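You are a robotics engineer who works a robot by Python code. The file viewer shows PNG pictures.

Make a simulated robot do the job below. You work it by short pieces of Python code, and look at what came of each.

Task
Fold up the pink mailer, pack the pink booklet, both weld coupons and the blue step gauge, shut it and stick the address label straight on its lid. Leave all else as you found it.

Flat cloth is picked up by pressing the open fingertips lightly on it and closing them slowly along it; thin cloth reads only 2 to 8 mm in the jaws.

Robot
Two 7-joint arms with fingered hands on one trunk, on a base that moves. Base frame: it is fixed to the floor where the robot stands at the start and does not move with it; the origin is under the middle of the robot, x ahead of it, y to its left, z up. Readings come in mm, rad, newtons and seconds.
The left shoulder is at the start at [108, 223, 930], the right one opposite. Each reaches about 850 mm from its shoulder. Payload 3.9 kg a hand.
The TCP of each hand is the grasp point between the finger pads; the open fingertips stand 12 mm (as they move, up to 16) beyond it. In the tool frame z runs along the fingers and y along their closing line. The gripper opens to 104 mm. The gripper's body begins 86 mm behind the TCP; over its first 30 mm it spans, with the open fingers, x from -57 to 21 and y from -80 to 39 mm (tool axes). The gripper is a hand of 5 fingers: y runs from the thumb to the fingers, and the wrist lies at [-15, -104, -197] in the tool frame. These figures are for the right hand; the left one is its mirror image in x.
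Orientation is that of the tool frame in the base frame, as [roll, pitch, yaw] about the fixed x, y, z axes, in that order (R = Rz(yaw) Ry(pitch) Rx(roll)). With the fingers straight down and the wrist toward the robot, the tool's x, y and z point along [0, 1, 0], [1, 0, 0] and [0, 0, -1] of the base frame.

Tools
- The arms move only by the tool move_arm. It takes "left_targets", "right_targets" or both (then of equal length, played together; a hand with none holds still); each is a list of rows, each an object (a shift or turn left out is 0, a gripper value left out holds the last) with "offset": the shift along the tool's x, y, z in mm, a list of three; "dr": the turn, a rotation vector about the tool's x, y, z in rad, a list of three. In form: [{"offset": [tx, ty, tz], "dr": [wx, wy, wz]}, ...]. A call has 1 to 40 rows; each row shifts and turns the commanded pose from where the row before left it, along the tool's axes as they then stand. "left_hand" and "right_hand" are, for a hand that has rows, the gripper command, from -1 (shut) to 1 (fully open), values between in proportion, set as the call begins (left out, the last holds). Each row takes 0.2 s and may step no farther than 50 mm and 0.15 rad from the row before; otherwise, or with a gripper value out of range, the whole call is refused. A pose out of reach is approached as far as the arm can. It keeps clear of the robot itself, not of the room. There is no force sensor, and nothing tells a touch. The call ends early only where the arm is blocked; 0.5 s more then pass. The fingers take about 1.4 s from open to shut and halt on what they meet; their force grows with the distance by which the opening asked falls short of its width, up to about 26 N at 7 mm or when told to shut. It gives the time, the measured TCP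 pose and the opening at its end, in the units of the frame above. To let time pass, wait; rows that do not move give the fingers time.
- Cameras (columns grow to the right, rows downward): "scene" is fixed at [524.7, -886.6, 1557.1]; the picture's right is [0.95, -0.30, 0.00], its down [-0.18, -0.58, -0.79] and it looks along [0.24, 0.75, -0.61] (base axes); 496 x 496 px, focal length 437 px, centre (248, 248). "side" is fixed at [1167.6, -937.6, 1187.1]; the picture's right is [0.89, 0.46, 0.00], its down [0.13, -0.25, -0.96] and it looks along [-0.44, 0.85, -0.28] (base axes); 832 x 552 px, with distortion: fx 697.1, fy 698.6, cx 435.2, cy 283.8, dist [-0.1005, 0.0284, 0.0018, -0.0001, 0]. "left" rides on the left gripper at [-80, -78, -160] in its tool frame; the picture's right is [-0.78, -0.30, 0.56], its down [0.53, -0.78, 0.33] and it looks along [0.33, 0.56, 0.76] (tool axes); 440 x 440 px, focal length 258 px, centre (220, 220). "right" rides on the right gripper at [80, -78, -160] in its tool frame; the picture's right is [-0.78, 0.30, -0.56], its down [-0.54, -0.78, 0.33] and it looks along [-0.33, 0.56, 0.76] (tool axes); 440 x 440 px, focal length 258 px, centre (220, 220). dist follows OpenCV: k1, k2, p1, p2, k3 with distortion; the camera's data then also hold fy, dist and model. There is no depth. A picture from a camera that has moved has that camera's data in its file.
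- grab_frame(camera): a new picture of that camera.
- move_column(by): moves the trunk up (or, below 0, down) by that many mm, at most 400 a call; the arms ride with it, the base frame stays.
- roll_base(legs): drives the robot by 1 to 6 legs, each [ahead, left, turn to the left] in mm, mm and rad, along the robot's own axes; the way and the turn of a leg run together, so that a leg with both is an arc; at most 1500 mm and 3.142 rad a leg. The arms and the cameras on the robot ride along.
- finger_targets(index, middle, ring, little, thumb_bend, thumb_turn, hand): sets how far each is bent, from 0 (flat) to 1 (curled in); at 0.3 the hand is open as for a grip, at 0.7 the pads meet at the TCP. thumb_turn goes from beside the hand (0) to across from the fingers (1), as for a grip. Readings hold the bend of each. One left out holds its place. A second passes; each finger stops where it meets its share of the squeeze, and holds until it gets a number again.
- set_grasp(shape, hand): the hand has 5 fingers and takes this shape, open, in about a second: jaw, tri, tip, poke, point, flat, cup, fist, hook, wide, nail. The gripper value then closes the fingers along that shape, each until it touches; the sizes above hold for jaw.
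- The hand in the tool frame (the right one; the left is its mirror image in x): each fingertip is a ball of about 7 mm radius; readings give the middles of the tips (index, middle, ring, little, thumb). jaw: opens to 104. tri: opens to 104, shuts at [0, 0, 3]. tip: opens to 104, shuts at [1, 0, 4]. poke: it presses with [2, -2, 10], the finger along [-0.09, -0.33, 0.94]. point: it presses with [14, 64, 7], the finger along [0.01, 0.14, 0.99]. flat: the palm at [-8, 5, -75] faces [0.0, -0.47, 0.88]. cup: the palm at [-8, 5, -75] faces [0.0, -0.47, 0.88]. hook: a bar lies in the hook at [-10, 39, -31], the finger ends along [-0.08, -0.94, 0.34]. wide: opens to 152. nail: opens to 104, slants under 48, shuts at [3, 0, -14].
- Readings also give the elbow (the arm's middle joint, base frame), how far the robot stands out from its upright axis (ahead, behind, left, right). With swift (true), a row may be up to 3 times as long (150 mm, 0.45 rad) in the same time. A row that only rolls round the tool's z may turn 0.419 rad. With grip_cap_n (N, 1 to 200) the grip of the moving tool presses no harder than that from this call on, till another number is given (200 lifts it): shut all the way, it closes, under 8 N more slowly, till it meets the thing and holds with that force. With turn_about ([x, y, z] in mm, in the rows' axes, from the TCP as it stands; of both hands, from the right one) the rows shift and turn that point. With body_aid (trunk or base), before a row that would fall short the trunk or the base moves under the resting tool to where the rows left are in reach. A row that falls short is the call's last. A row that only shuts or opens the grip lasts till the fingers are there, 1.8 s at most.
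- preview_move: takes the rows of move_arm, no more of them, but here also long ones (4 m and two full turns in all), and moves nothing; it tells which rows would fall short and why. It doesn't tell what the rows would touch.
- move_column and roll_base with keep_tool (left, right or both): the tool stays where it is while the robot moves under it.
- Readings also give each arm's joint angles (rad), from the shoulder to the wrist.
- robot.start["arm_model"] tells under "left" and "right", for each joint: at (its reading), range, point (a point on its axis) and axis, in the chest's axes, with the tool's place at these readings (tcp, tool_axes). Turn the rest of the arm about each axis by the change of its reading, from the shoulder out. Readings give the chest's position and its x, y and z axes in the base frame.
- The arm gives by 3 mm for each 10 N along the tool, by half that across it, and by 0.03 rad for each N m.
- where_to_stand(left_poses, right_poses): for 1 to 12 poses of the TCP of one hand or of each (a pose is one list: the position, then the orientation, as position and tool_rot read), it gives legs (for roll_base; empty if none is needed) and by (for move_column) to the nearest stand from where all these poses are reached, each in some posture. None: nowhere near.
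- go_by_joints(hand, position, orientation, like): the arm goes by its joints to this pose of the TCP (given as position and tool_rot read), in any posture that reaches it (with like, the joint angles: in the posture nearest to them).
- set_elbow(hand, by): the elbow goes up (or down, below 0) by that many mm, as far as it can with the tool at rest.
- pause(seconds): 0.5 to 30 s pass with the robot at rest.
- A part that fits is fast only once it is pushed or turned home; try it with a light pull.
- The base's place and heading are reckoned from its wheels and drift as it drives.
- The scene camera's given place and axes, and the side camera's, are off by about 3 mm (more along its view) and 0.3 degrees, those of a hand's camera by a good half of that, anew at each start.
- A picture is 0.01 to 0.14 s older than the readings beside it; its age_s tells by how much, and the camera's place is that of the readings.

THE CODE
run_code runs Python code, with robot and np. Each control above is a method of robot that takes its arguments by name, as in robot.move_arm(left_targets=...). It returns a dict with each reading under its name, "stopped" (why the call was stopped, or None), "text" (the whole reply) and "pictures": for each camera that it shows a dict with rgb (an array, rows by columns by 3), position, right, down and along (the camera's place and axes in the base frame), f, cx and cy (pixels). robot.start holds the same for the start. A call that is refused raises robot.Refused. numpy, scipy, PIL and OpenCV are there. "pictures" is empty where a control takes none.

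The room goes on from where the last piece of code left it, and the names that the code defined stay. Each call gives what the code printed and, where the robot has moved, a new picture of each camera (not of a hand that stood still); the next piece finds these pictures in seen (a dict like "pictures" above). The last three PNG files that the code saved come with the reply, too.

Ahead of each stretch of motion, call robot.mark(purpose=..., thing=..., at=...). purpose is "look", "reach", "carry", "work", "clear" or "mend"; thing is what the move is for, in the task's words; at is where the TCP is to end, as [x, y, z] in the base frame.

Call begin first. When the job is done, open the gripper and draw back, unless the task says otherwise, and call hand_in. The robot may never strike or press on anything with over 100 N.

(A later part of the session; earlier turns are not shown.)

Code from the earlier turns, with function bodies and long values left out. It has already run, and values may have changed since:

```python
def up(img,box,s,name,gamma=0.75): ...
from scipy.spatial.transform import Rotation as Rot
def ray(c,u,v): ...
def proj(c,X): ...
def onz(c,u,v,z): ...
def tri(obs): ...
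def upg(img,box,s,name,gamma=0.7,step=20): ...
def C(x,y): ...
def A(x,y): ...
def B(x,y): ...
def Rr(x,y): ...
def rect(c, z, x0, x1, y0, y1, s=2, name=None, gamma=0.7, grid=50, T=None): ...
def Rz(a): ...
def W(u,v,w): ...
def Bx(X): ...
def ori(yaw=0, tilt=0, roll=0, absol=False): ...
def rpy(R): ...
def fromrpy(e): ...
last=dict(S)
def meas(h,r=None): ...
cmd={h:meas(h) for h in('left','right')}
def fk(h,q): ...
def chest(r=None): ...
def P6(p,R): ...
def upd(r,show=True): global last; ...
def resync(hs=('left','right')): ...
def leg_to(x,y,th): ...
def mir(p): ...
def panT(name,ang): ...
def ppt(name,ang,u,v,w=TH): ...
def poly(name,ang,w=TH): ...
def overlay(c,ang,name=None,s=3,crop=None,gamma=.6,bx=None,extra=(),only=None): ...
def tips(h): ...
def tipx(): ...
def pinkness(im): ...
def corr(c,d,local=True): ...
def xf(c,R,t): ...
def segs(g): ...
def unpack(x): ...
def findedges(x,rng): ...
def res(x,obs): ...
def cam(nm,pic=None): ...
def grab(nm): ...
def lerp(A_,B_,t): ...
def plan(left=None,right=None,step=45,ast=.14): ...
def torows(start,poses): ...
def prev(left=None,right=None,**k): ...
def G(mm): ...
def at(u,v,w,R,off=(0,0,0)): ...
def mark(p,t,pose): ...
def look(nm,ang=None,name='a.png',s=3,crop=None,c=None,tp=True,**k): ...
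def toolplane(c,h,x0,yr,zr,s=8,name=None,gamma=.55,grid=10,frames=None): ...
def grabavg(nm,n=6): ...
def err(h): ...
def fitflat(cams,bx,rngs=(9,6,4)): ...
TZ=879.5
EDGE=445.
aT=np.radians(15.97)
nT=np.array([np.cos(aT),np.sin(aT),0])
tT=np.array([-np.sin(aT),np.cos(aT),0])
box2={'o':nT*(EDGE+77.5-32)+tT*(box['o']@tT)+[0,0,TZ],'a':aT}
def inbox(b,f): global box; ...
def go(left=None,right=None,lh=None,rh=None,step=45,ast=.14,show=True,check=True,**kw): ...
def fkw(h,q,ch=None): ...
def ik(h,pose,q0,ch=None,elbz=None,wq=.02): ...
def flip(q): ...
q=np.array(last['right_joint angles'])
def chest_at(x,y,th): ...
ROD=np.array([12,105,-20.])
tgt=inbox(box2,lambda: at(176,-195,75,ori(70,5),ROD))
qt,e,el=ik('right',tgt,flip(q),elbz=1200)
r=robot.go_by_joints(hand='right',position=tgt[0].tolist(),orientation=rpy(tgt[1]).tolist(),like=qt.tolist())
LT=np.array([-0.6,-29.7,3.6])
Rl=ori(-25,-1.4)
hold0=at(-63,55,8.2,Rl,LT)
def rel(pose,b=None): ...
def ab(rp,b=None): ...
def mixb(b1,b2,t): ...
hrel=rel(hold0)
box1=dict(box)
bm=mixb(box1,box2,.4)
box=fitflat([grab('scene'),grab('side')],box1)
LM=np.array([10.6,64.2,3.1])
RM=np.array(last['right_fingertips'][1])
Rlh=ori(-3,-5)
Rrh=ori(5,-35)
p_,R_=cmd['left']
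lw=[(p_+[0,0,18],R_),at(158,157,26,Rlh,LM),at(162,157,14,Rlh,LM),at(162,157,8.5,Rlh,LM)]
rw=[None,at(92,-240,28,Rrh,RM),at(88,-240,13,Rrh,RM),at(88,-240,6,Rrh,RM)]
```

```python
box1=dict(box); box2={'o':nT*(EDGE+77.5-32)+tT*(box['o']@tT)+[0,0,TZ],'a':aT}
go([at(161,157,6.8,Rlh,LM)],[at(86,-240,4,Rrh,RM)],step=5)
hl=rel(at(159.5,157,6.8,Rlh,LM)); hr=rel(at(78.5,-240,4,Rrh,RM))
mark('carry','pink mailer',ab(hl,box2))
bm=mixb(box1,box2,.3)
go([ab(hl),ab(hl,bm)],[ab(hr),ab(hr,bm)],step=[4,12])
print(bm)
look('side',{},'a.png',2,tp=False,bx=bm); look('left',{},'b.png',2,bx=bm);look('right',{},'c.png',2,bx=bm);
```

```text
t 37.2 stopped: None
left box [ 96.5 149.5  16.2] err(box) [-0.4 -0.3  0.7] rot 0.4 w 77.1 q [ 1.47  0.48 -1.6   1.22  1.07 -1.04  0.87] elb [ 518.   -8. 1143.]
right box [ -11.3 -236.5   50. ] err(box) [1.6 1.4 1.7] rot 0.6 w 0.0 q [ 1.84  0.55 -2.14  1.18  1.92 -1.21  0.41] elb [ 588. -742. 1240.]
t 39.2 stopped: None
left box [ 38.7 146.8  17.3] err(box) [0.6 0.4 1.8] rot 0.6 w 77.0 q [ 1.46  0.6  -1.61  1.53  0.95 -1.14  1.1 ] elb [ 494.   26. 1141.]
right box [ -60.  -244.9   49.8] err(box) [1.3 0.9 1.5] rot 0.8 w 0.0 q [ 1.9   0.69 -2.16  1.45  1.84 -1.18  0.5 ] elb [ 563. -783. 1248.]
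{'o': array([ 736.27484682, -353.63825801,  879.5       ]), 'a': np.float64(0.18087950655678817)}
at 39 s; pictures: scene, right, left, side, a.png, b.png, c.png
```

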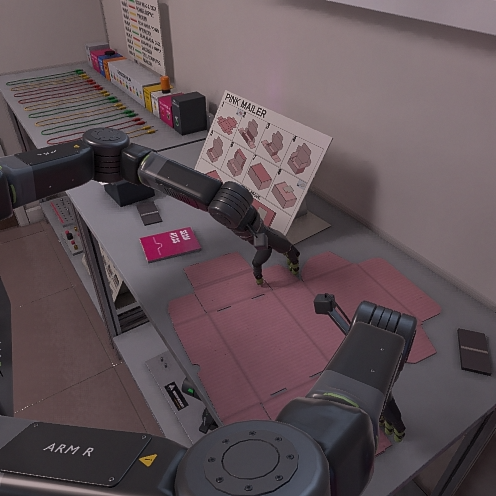

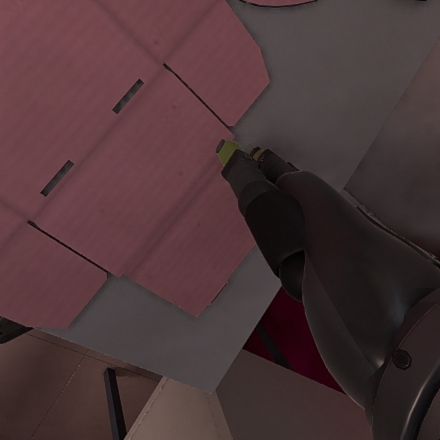

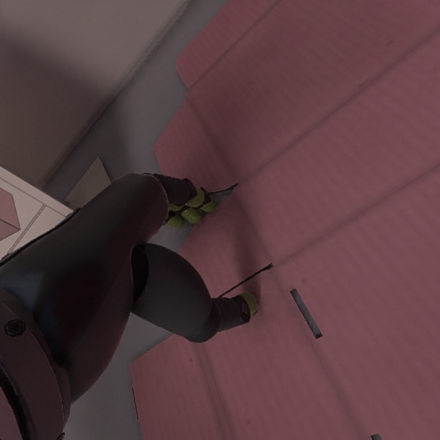

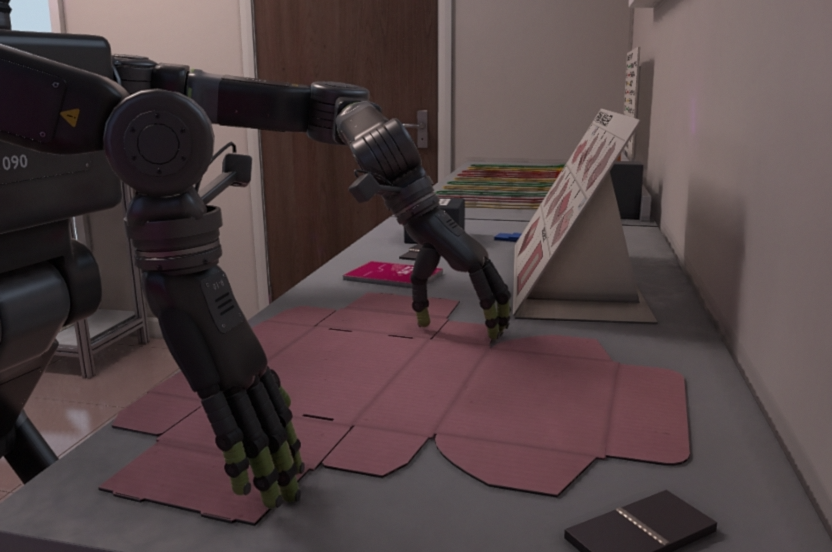

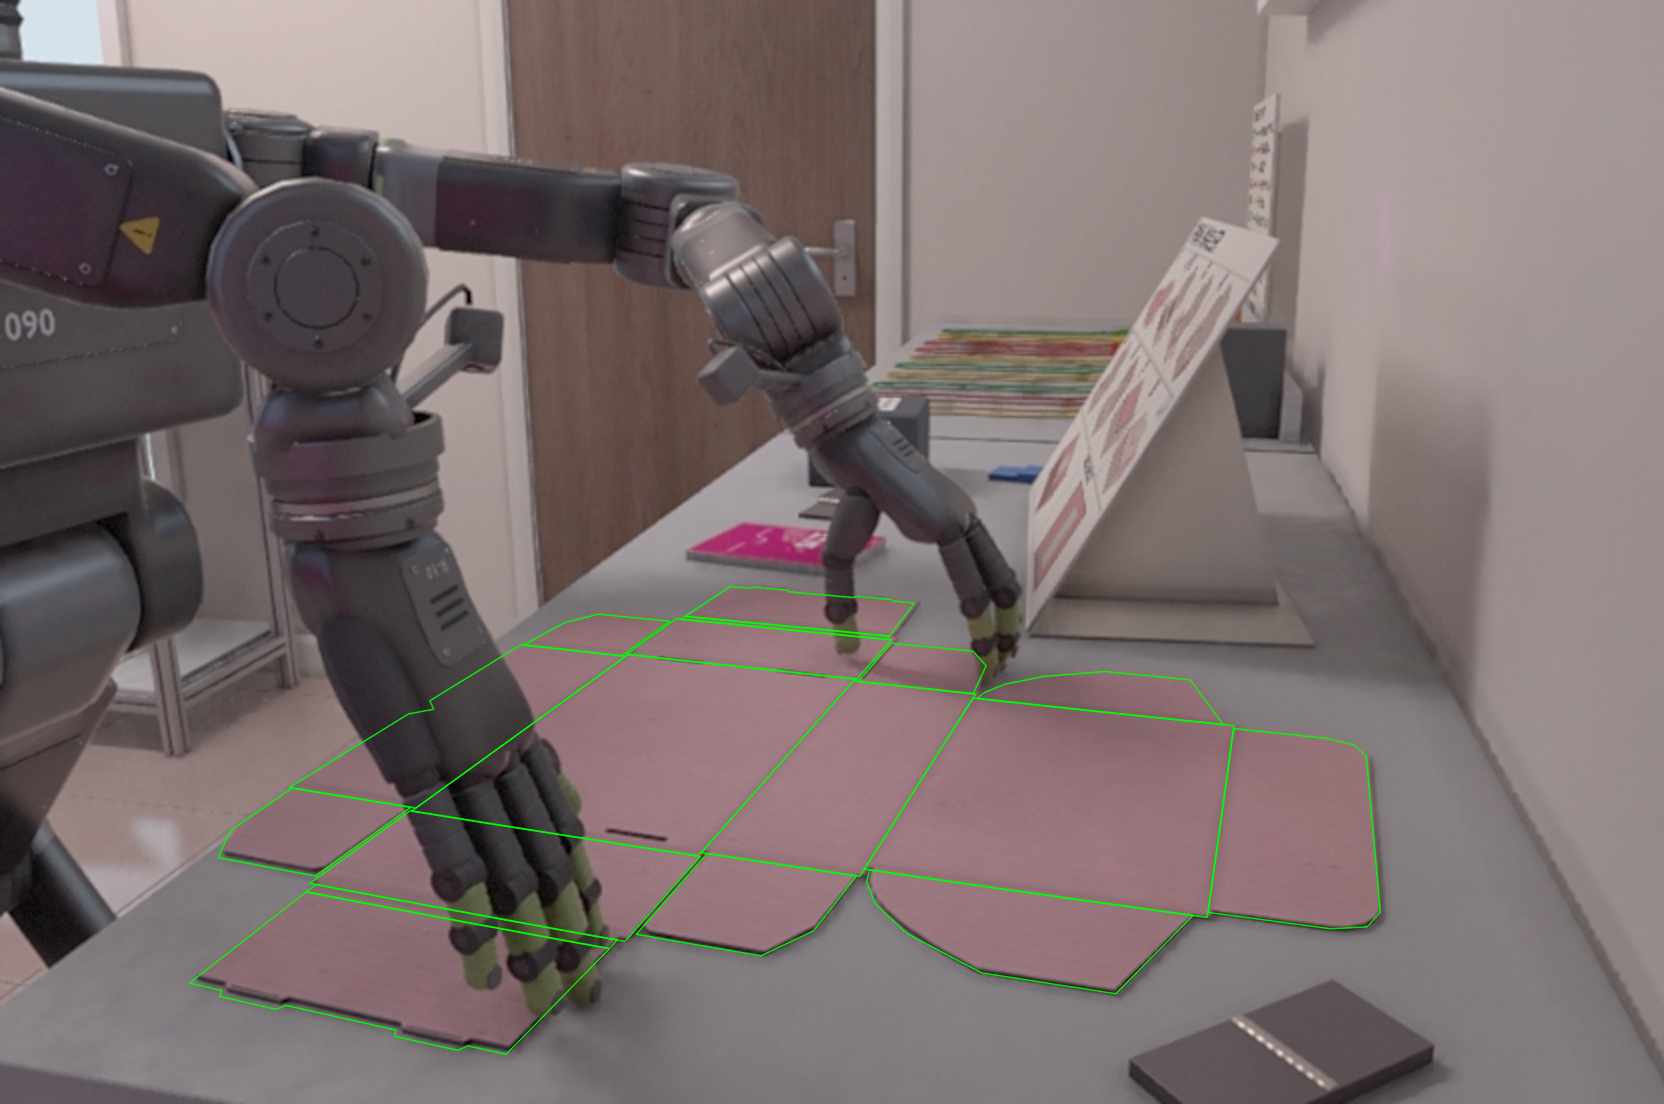

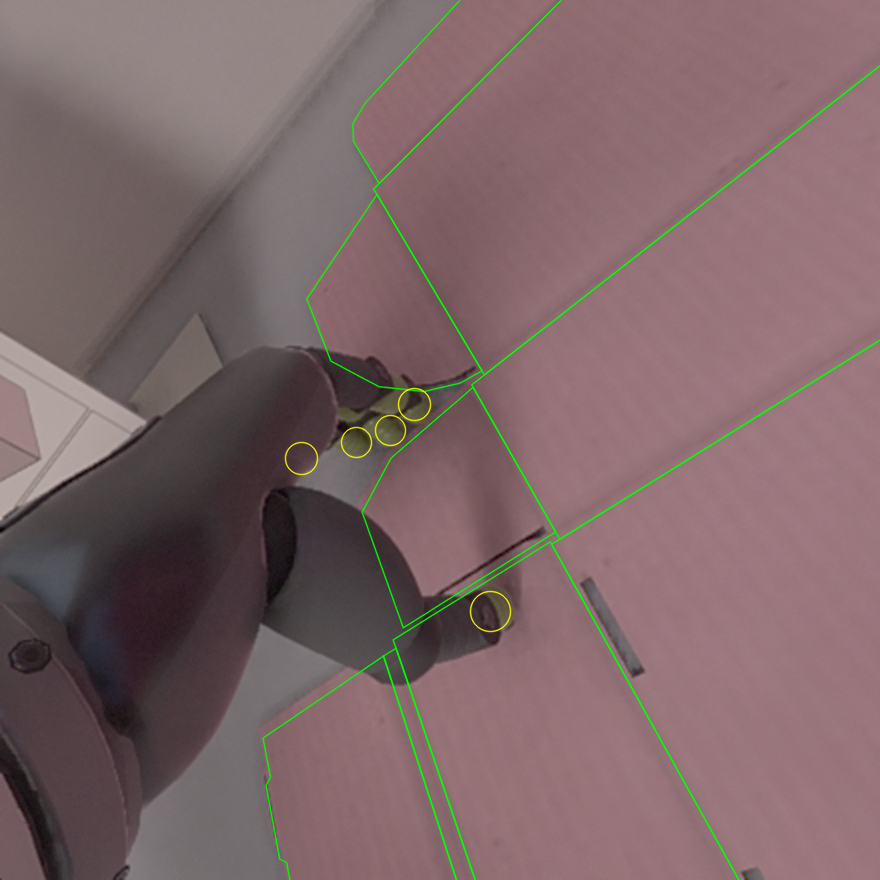

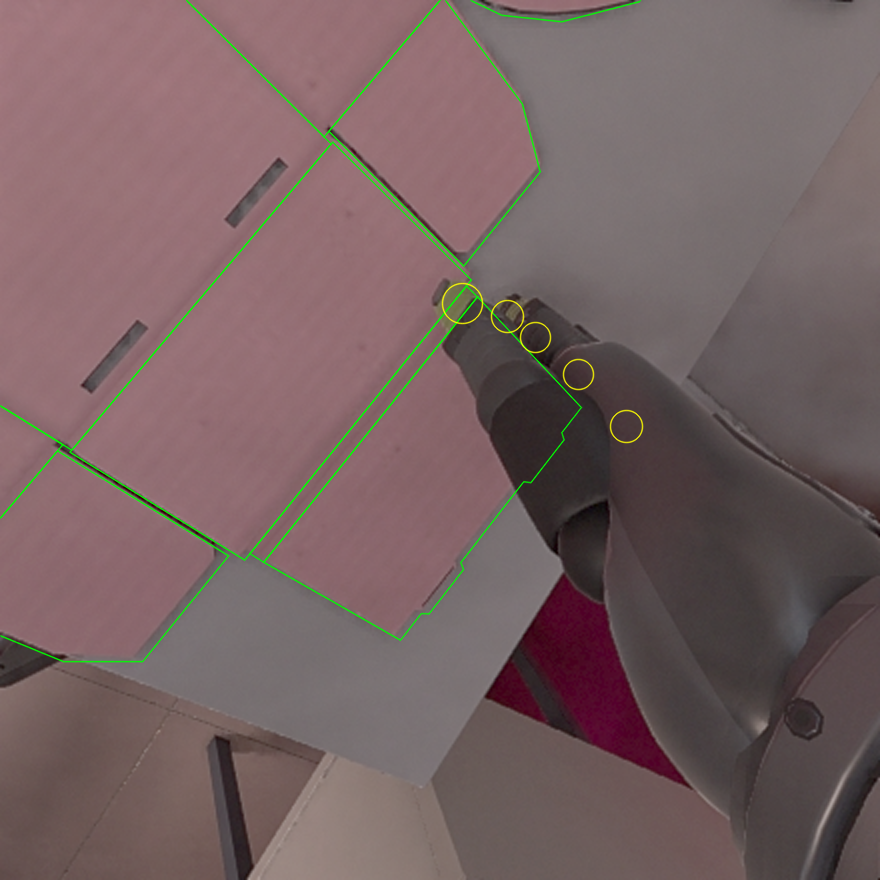

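```python
bnow=fitflat([grab('side'),grab('scene'),grab('right')],bm)
hl=rel(cmd['left'],bnow); hr=rel(cmd['right'],bnow)
box2={'o':nT*(EDGE+77.5-33)+tT*(bnow['o']@tT)+[0,0,TZ],'a':aT}
mark('carry','pink mailer',ab(hl,box2))
box=box2
go([ab(hl)],[ab(hr)],step=14)
box=fitflat([grab('side'),grab('scene'),grab('right')],box2)
print('overhang',EDGE-(box['o']@nT-77.5),np.degrees(box['a']))
look('side',{},'a.png',2,tp=False); look('left',{},'b.png',2);look('right',{},'c.png',2);
```

```text
fit 246 [ 737.8 -350.7] 9.96 0.17
t 41.9 stopped: None
left box [ 91.8 147.   17.9] err(box) [-0.5 -0.9  2.4] rot 0.7 w 78.3 q [ 1.43  0.73 -1.65  2.08  0.8  -1.44  1.57] elb [ 466.   59. 1139.]
right box [ -18.5 -239.4   49.2] err(box) [2.2 1.3 0.9] rot 0.9 w 0.0 q [ 1.97  0.94 -2.16  1.87  1.67 -1.19  0.6 ] elb [ 515. -850. 1247.]
fit 167 [ 625.3 -384.7] 14.42 1.27
overhang 27.195295324113374 14.415629082370565
at 43 s; pictures: scene, right, left, side, a.png, b.png, c.png
```

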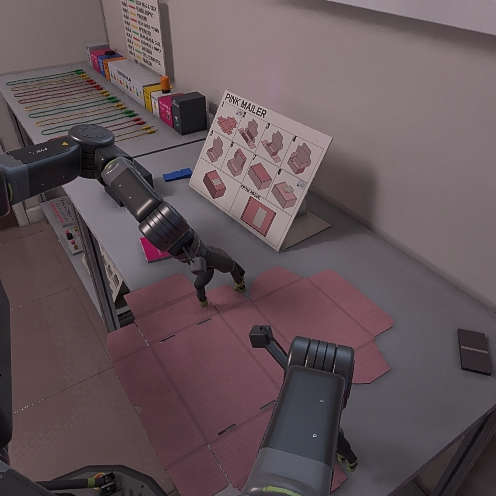

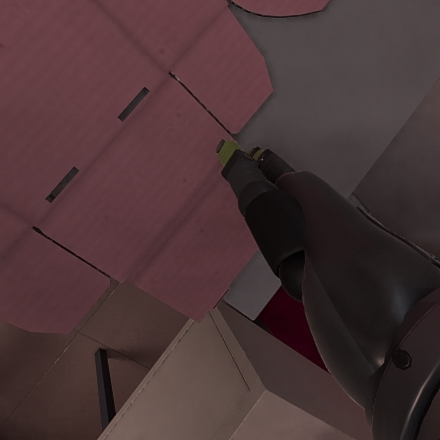

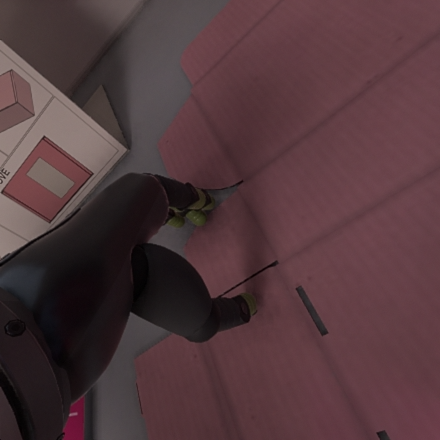

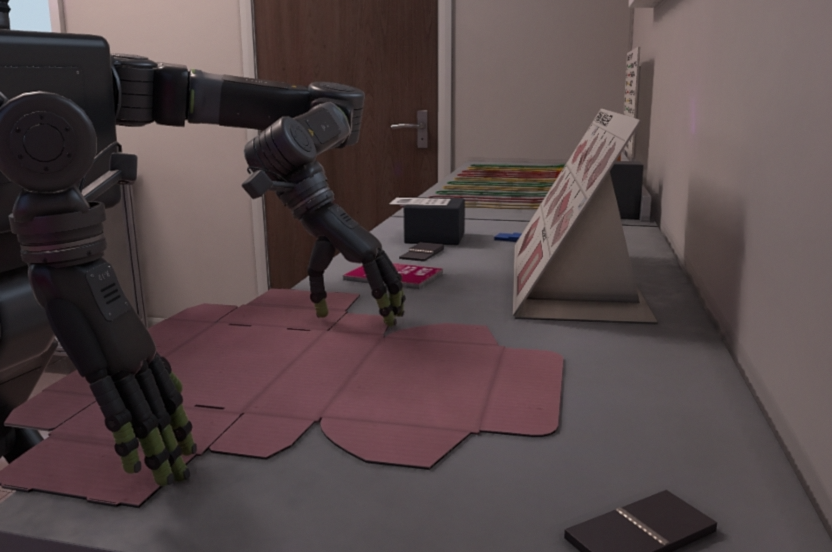

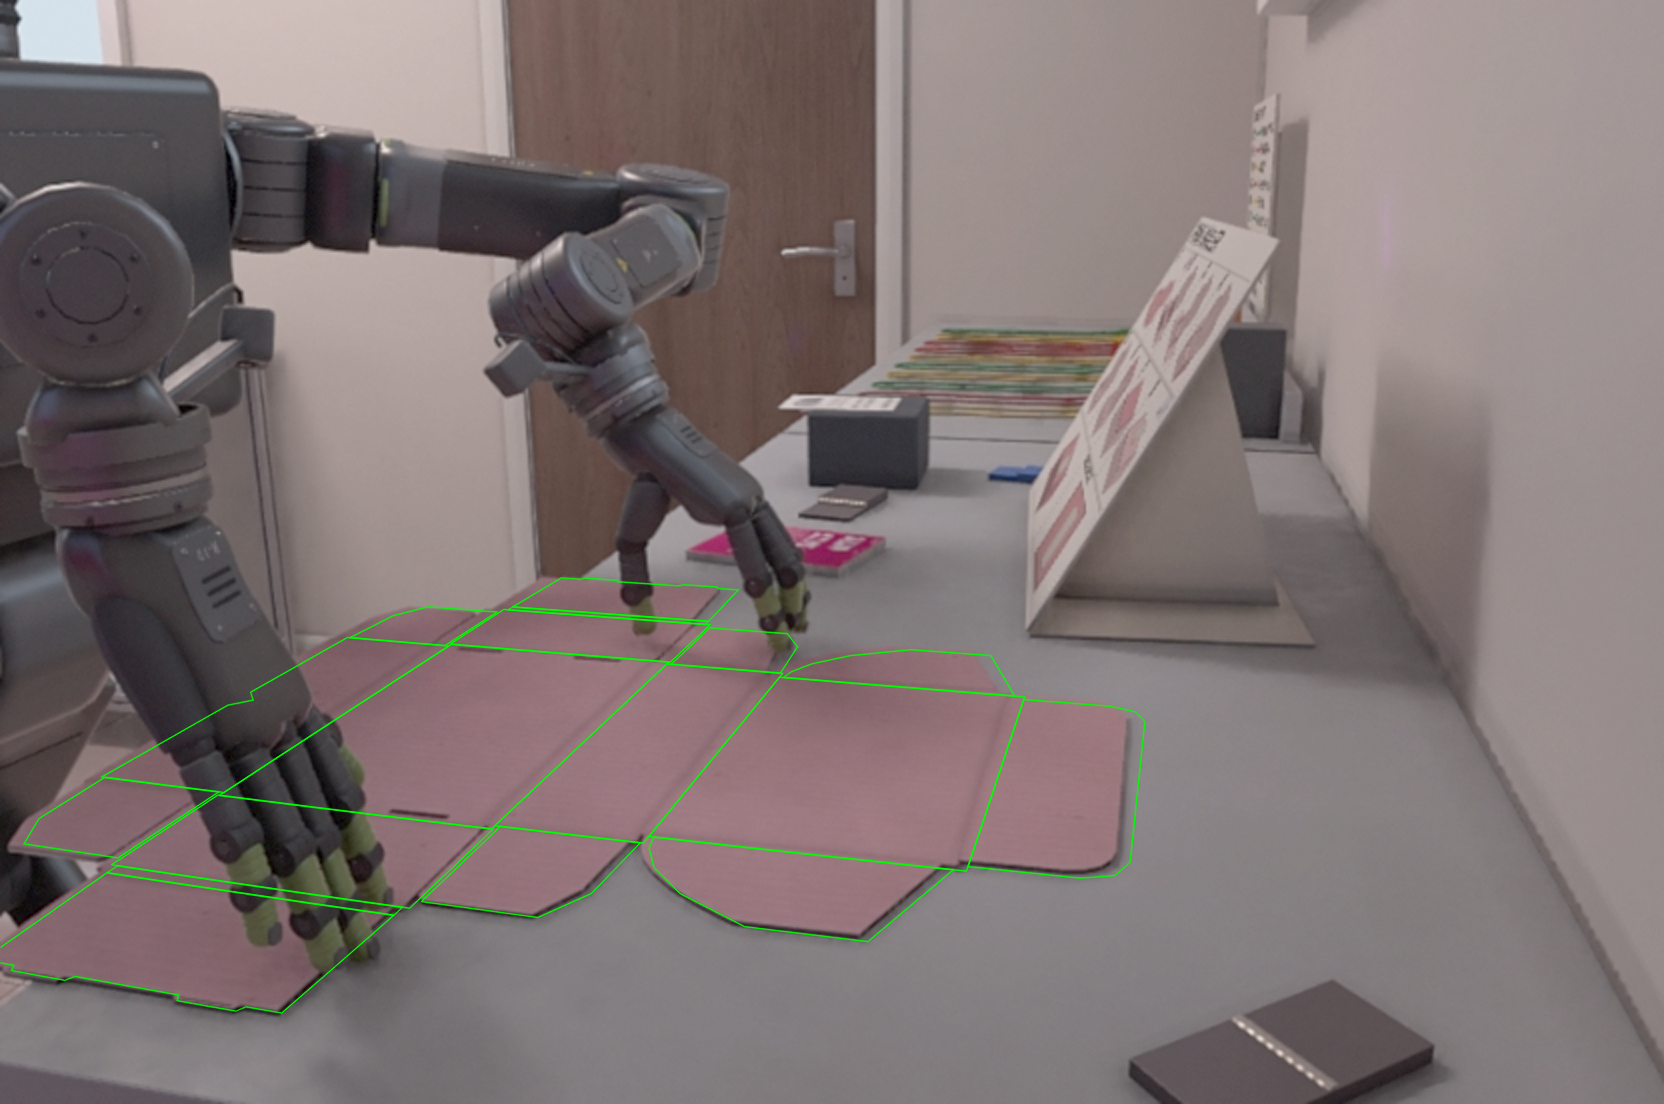

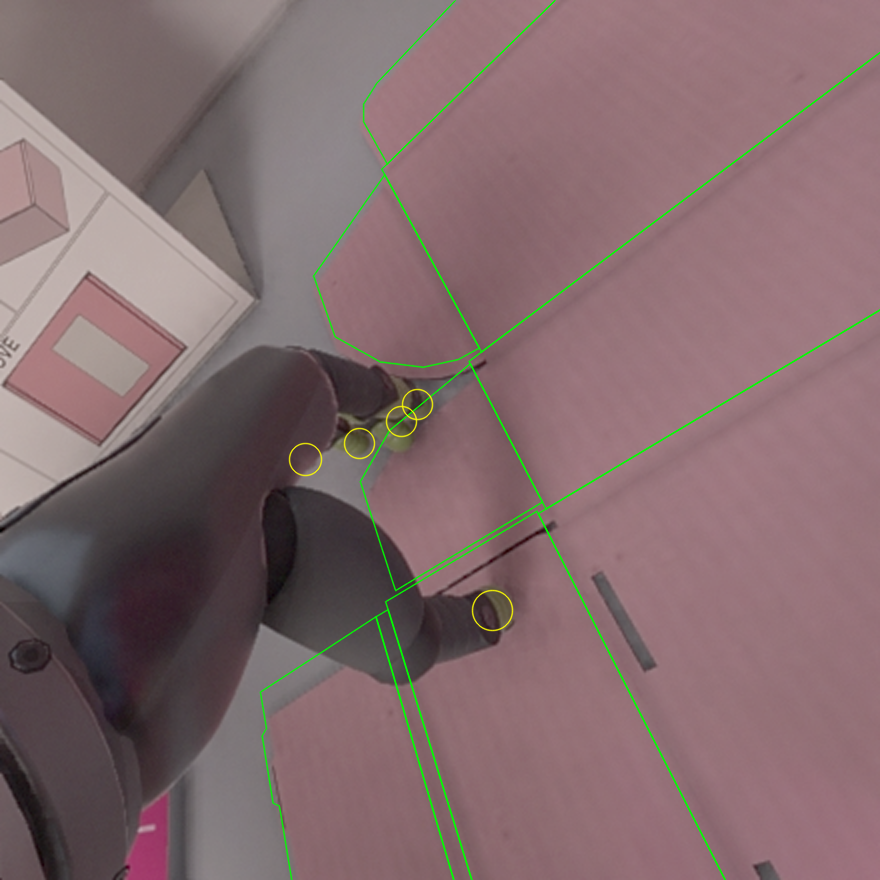

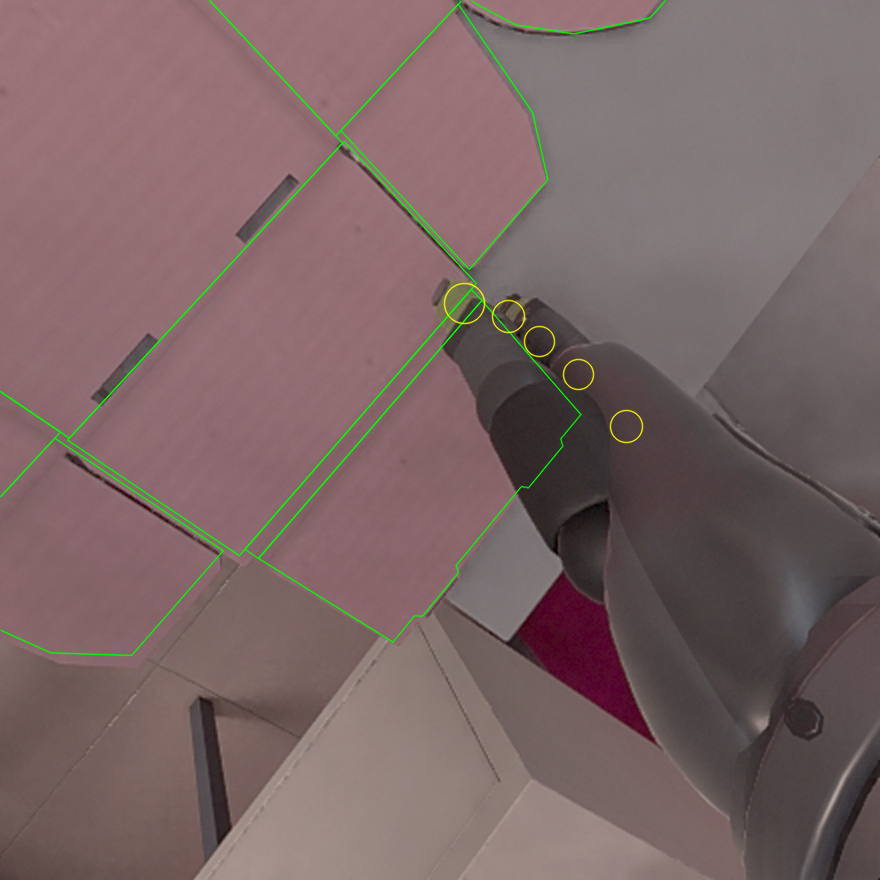

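```python
cs_,cr_,cl_,cc_=grab('side'),grab('right'),grab('left'),grab('scene')
for cs in([cs_],[cc_],[cr_]): fitflat(cs,{'o':np.array([619,-386.,TZ]),'a':np.radians(16.6)},(12,8,5,4))
box=fitflat([cs_,cc_],{'o':np.array([619,-386.,TZ]),'a':np.radians(16.6)},(12,8,5,4))
print('overhang',EDGE-(box['o']@nT-77.5),np.degrees(box['a']))
look('side',{},'a.png',2,tp=False,c=cs_); look('left',{},'b.png',2,c=cl_);look('scene',{},'c.png',3,c=cc_,crop=(50,200,450,496));
print(last['left_fingertips'],last['right_fingertips'])
```

```text
fit 91 [ 619.4 -389.4] 15.57 0.18
fit 82 [ 619.3 -389.5] 15.56 0.11
fit 19 [ 620.5 -389.7] 15.5 0.19
fit 173 [ 619.4 -389.5] 15.56 0.15
overhang 34.20427899182005 15.560537263675045
[[-6.5, 62.8, 0.6], [4.7, 62.2, 2.4], [27.6, 63.9, -0.8], [43.9, 57.7, -20.2], [-4.8, -30.8, 3.1]] [[11.6, 96.6, -24.7], [-11.1, 104.9, -19.2], [-33.5, 98.0, -24.1], [-54.4, 75.3, -37.0], [40.4, 57.5, -47.2]]
at 43 s; pictures: a.png, b.png, c.png
```

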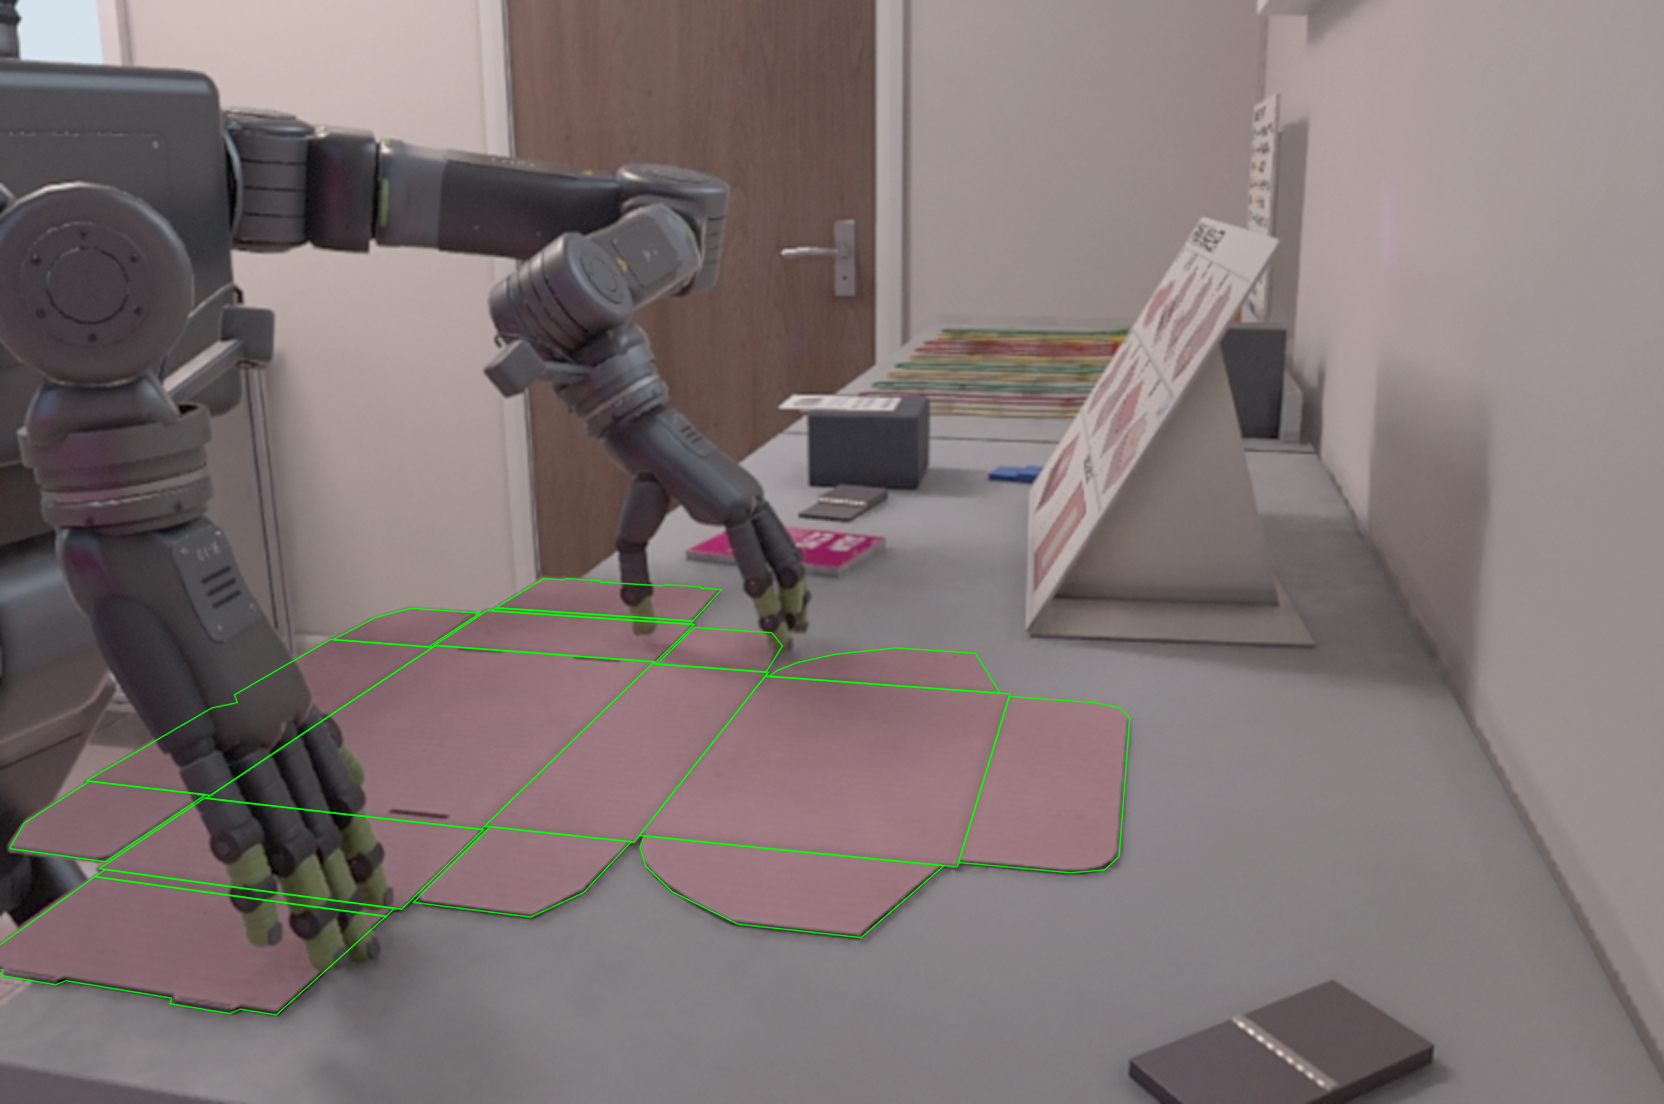

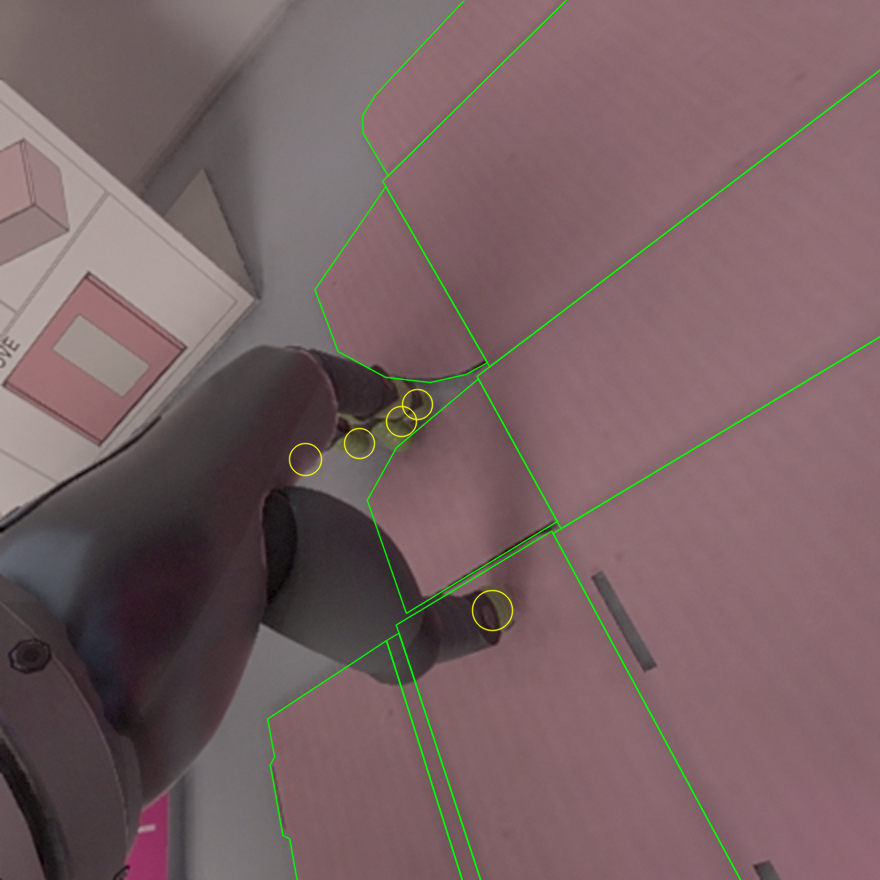

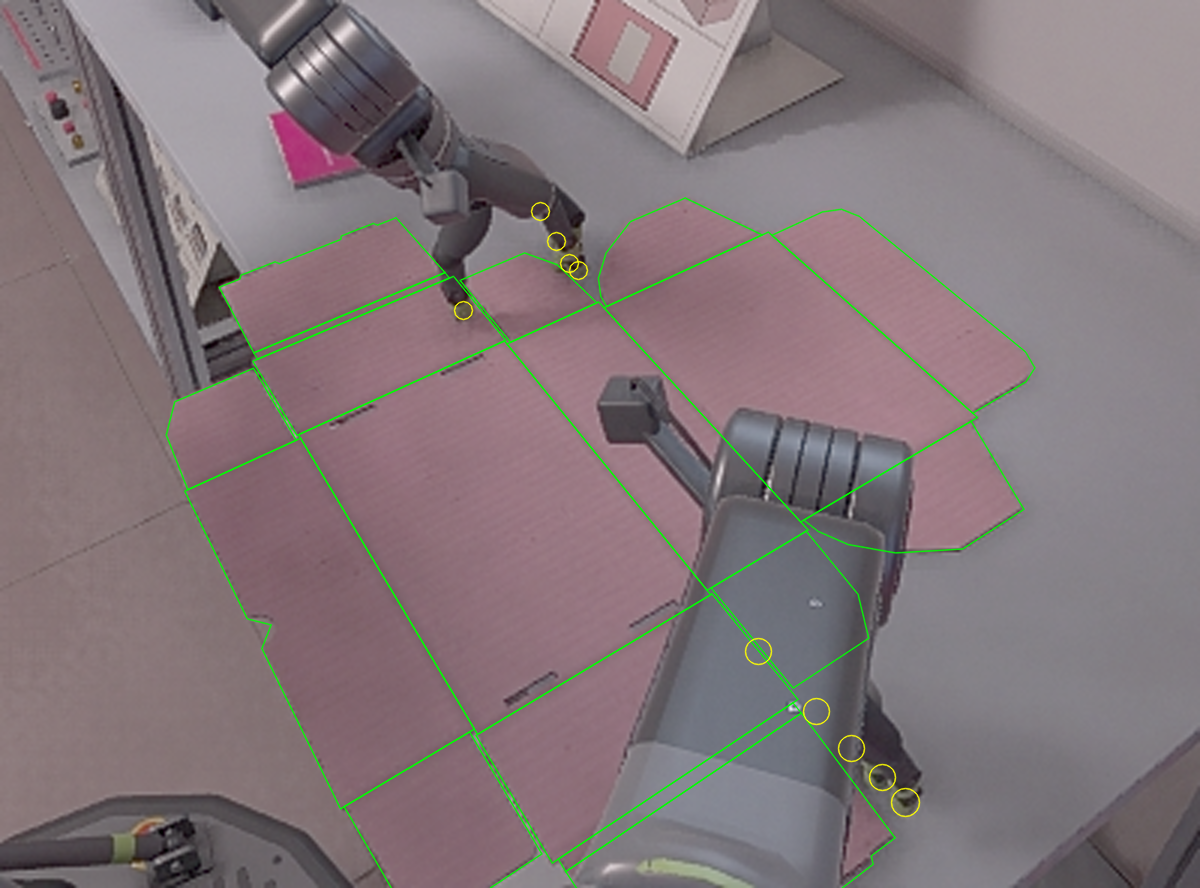

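```python
def rotabout(pose,pt,axis,deg):
    Q=Rot.from_rotvec(Rz(box['a'])@np.array(axis,float)*np.radians(deg)).as_matrix(); c=W(*pt)
    return c+Q@(pose[0]-c),Q@pose[1]
def up_(pose,dz): return pose[0]+[0,0,dz],pose[1]
def sh(pose,du=0,dv=0,dw=0): return pose[0]+Rz(box['a'])@np.array([du,dv,dw],float),pose[1]
UE=EDGE-box['o']@nT; print(UE)
RI=np.array([11.6,96.6,-24.7]); RM=np.array([-10.7,106,-20.1])
Rl=ori(-25,-1.4)
hold=at(-66,45,10.0,Rl,LT)
see=rotabout(hold,(UE,0,0),(0,-1,0),13)
Rw=at(168,-192,20,ori(70,8),RI)
lw=[sh(cmd['left'],3,0,18),sh(see,10,10,24),up_(see,9)]
rw=[sh(cmd['right'],4,0,18),up_(lerp(cmd['right'],Rw,.85),28),up_(Rw,8)]
mark('reach','pink mailer',lw[-1])
go(lw,rw,step=[20,45,15])
upd(robot.finger_targets(hand='right',thumb_bend=0,thumb_turn=0),False)
print(last['right_fingertips']); print(Bx(tips('right')).round(1)); print(Bx(tips('left')).round(1))
```

```text
-43.29572100817995
t 46.2 stopped: None
left box [-41.9  32.   24.4] err(box) [-0.1 -1.   1.8] rot 0.2 w 78.8 q [ 1.38  0.28 -1.83  2.35  0.4  -1.78  1.74] elb [ 536.  -65. 1111.]
right box [ 147.3 -282.6  -11.6] err(box) [-0.   0.  -1.7] rot 0.2 w 0.0 q [ 1.38  0.78 -1.62  0.92  2.39 -1.16 -1.53] elb [ 553. -807. 1132.]
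[[11.6, 96.6, -24.7], [-9.4, 102.8, -15.6], [-33.5, 98.0, -24.1], [-54.4, 75.3, -37.0], [105.0, -12.5, -72.8]]
[[ 168.2 -192.1   26.2]
 [ 190.4 -192.4   18.1]
 [ 211.  -206.2   25.8]
 [ 222.3 -236.1   35.5]
 [  41.1 -267.7   59. ]]
[[ 12.4   0.2  34.3]
 [ 20.5  14.9  34.8]
 [ 26.2  30.1  39.4]
 [ 23.4  47.3  58.9]
 [-70.5  40.7  15.5]]
at 48 s; pictures: scene, right, left, side
```

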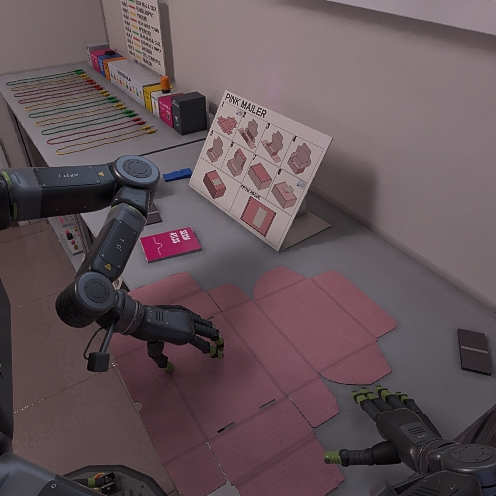

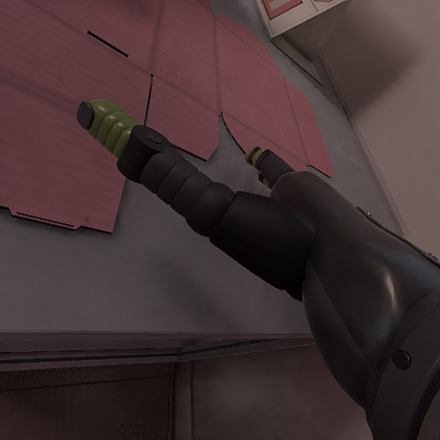

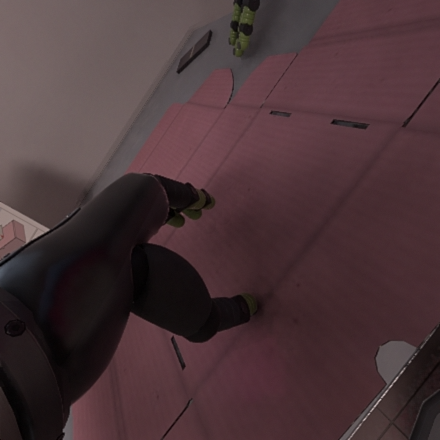

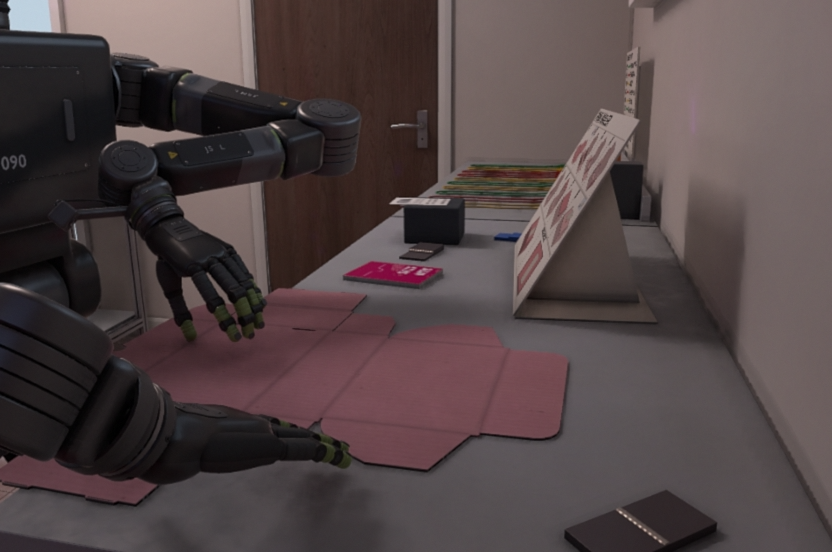

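```python
resync()
cs_,cc_=grab('side'),grab('scene')
box=fitflat([cs_,cc_],{'o':box['o'],'a':box['a']-.008},(10,8,5,4))
UE=(EDGE-(box['o']+Rz(box['a'])@[0,45,0])@nT); print(UE)
LT=np.array(last['left_fingertips'][4]); print(last['left_fingertips'])
hold=at(-66,45,10.0,ori(-25,-1.4),LT)
see=rotabout(hold,(UE,0,0),(0,-1,0),13)
print(Bx(see[0]+see[1]@LT),Bx(tips('left')[4]))
mark('work','pink mailer',see)
go([see],step=3)
print(Bx(tips('left')).round(1))
look('side',None,'a.png',3,(100,250,600,500),tp=False); look('right',None,'b.png',3,tp=False);
```

```text
fit 178 [ 622.3 -385.9] 14.14 0.27
-48.55055121925545
[[-5.7, 63.3, 1.1], [11.0, 64.5, 2.4], [27.6, 63.9, -0.8], [43.9, 57.7, -20.2], [-4.8, -30.8, 3.1]]
[-67.8022823   45.           5.81842875] [-75.22334438  36.23593262  15.46816557]
t 49.1 stopped: None
left box [-40.6  32.8  18.2] err(box) [-1.5 -3.5  3.3] rot 0.6 w 80.7 q [ 1.4   0.33 -1.86  2.35  0.39 -1.71  1.73] elb [ 533.  -53. 1115.]
right box [ 150.9 -282.   -11.5] err(box) [ 0.3 -0.2 -0.1] rot 0.0 w 168.7 q [ 1.38  0.78 -1.62  0.92  2.39 -1.16 -1.52] elb [ 553. -807. 1132.]
[[ 13.8   1.4  27.8]
 [ 21.9  16.1  28.2]
 [ 27.4  31.4  32.7]
 [ 24.7  48.7  52.1]
 [-70.8  40.6   7.1]]
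at 49 s; pictures: scene, right, left, side, a.png, b.png
```

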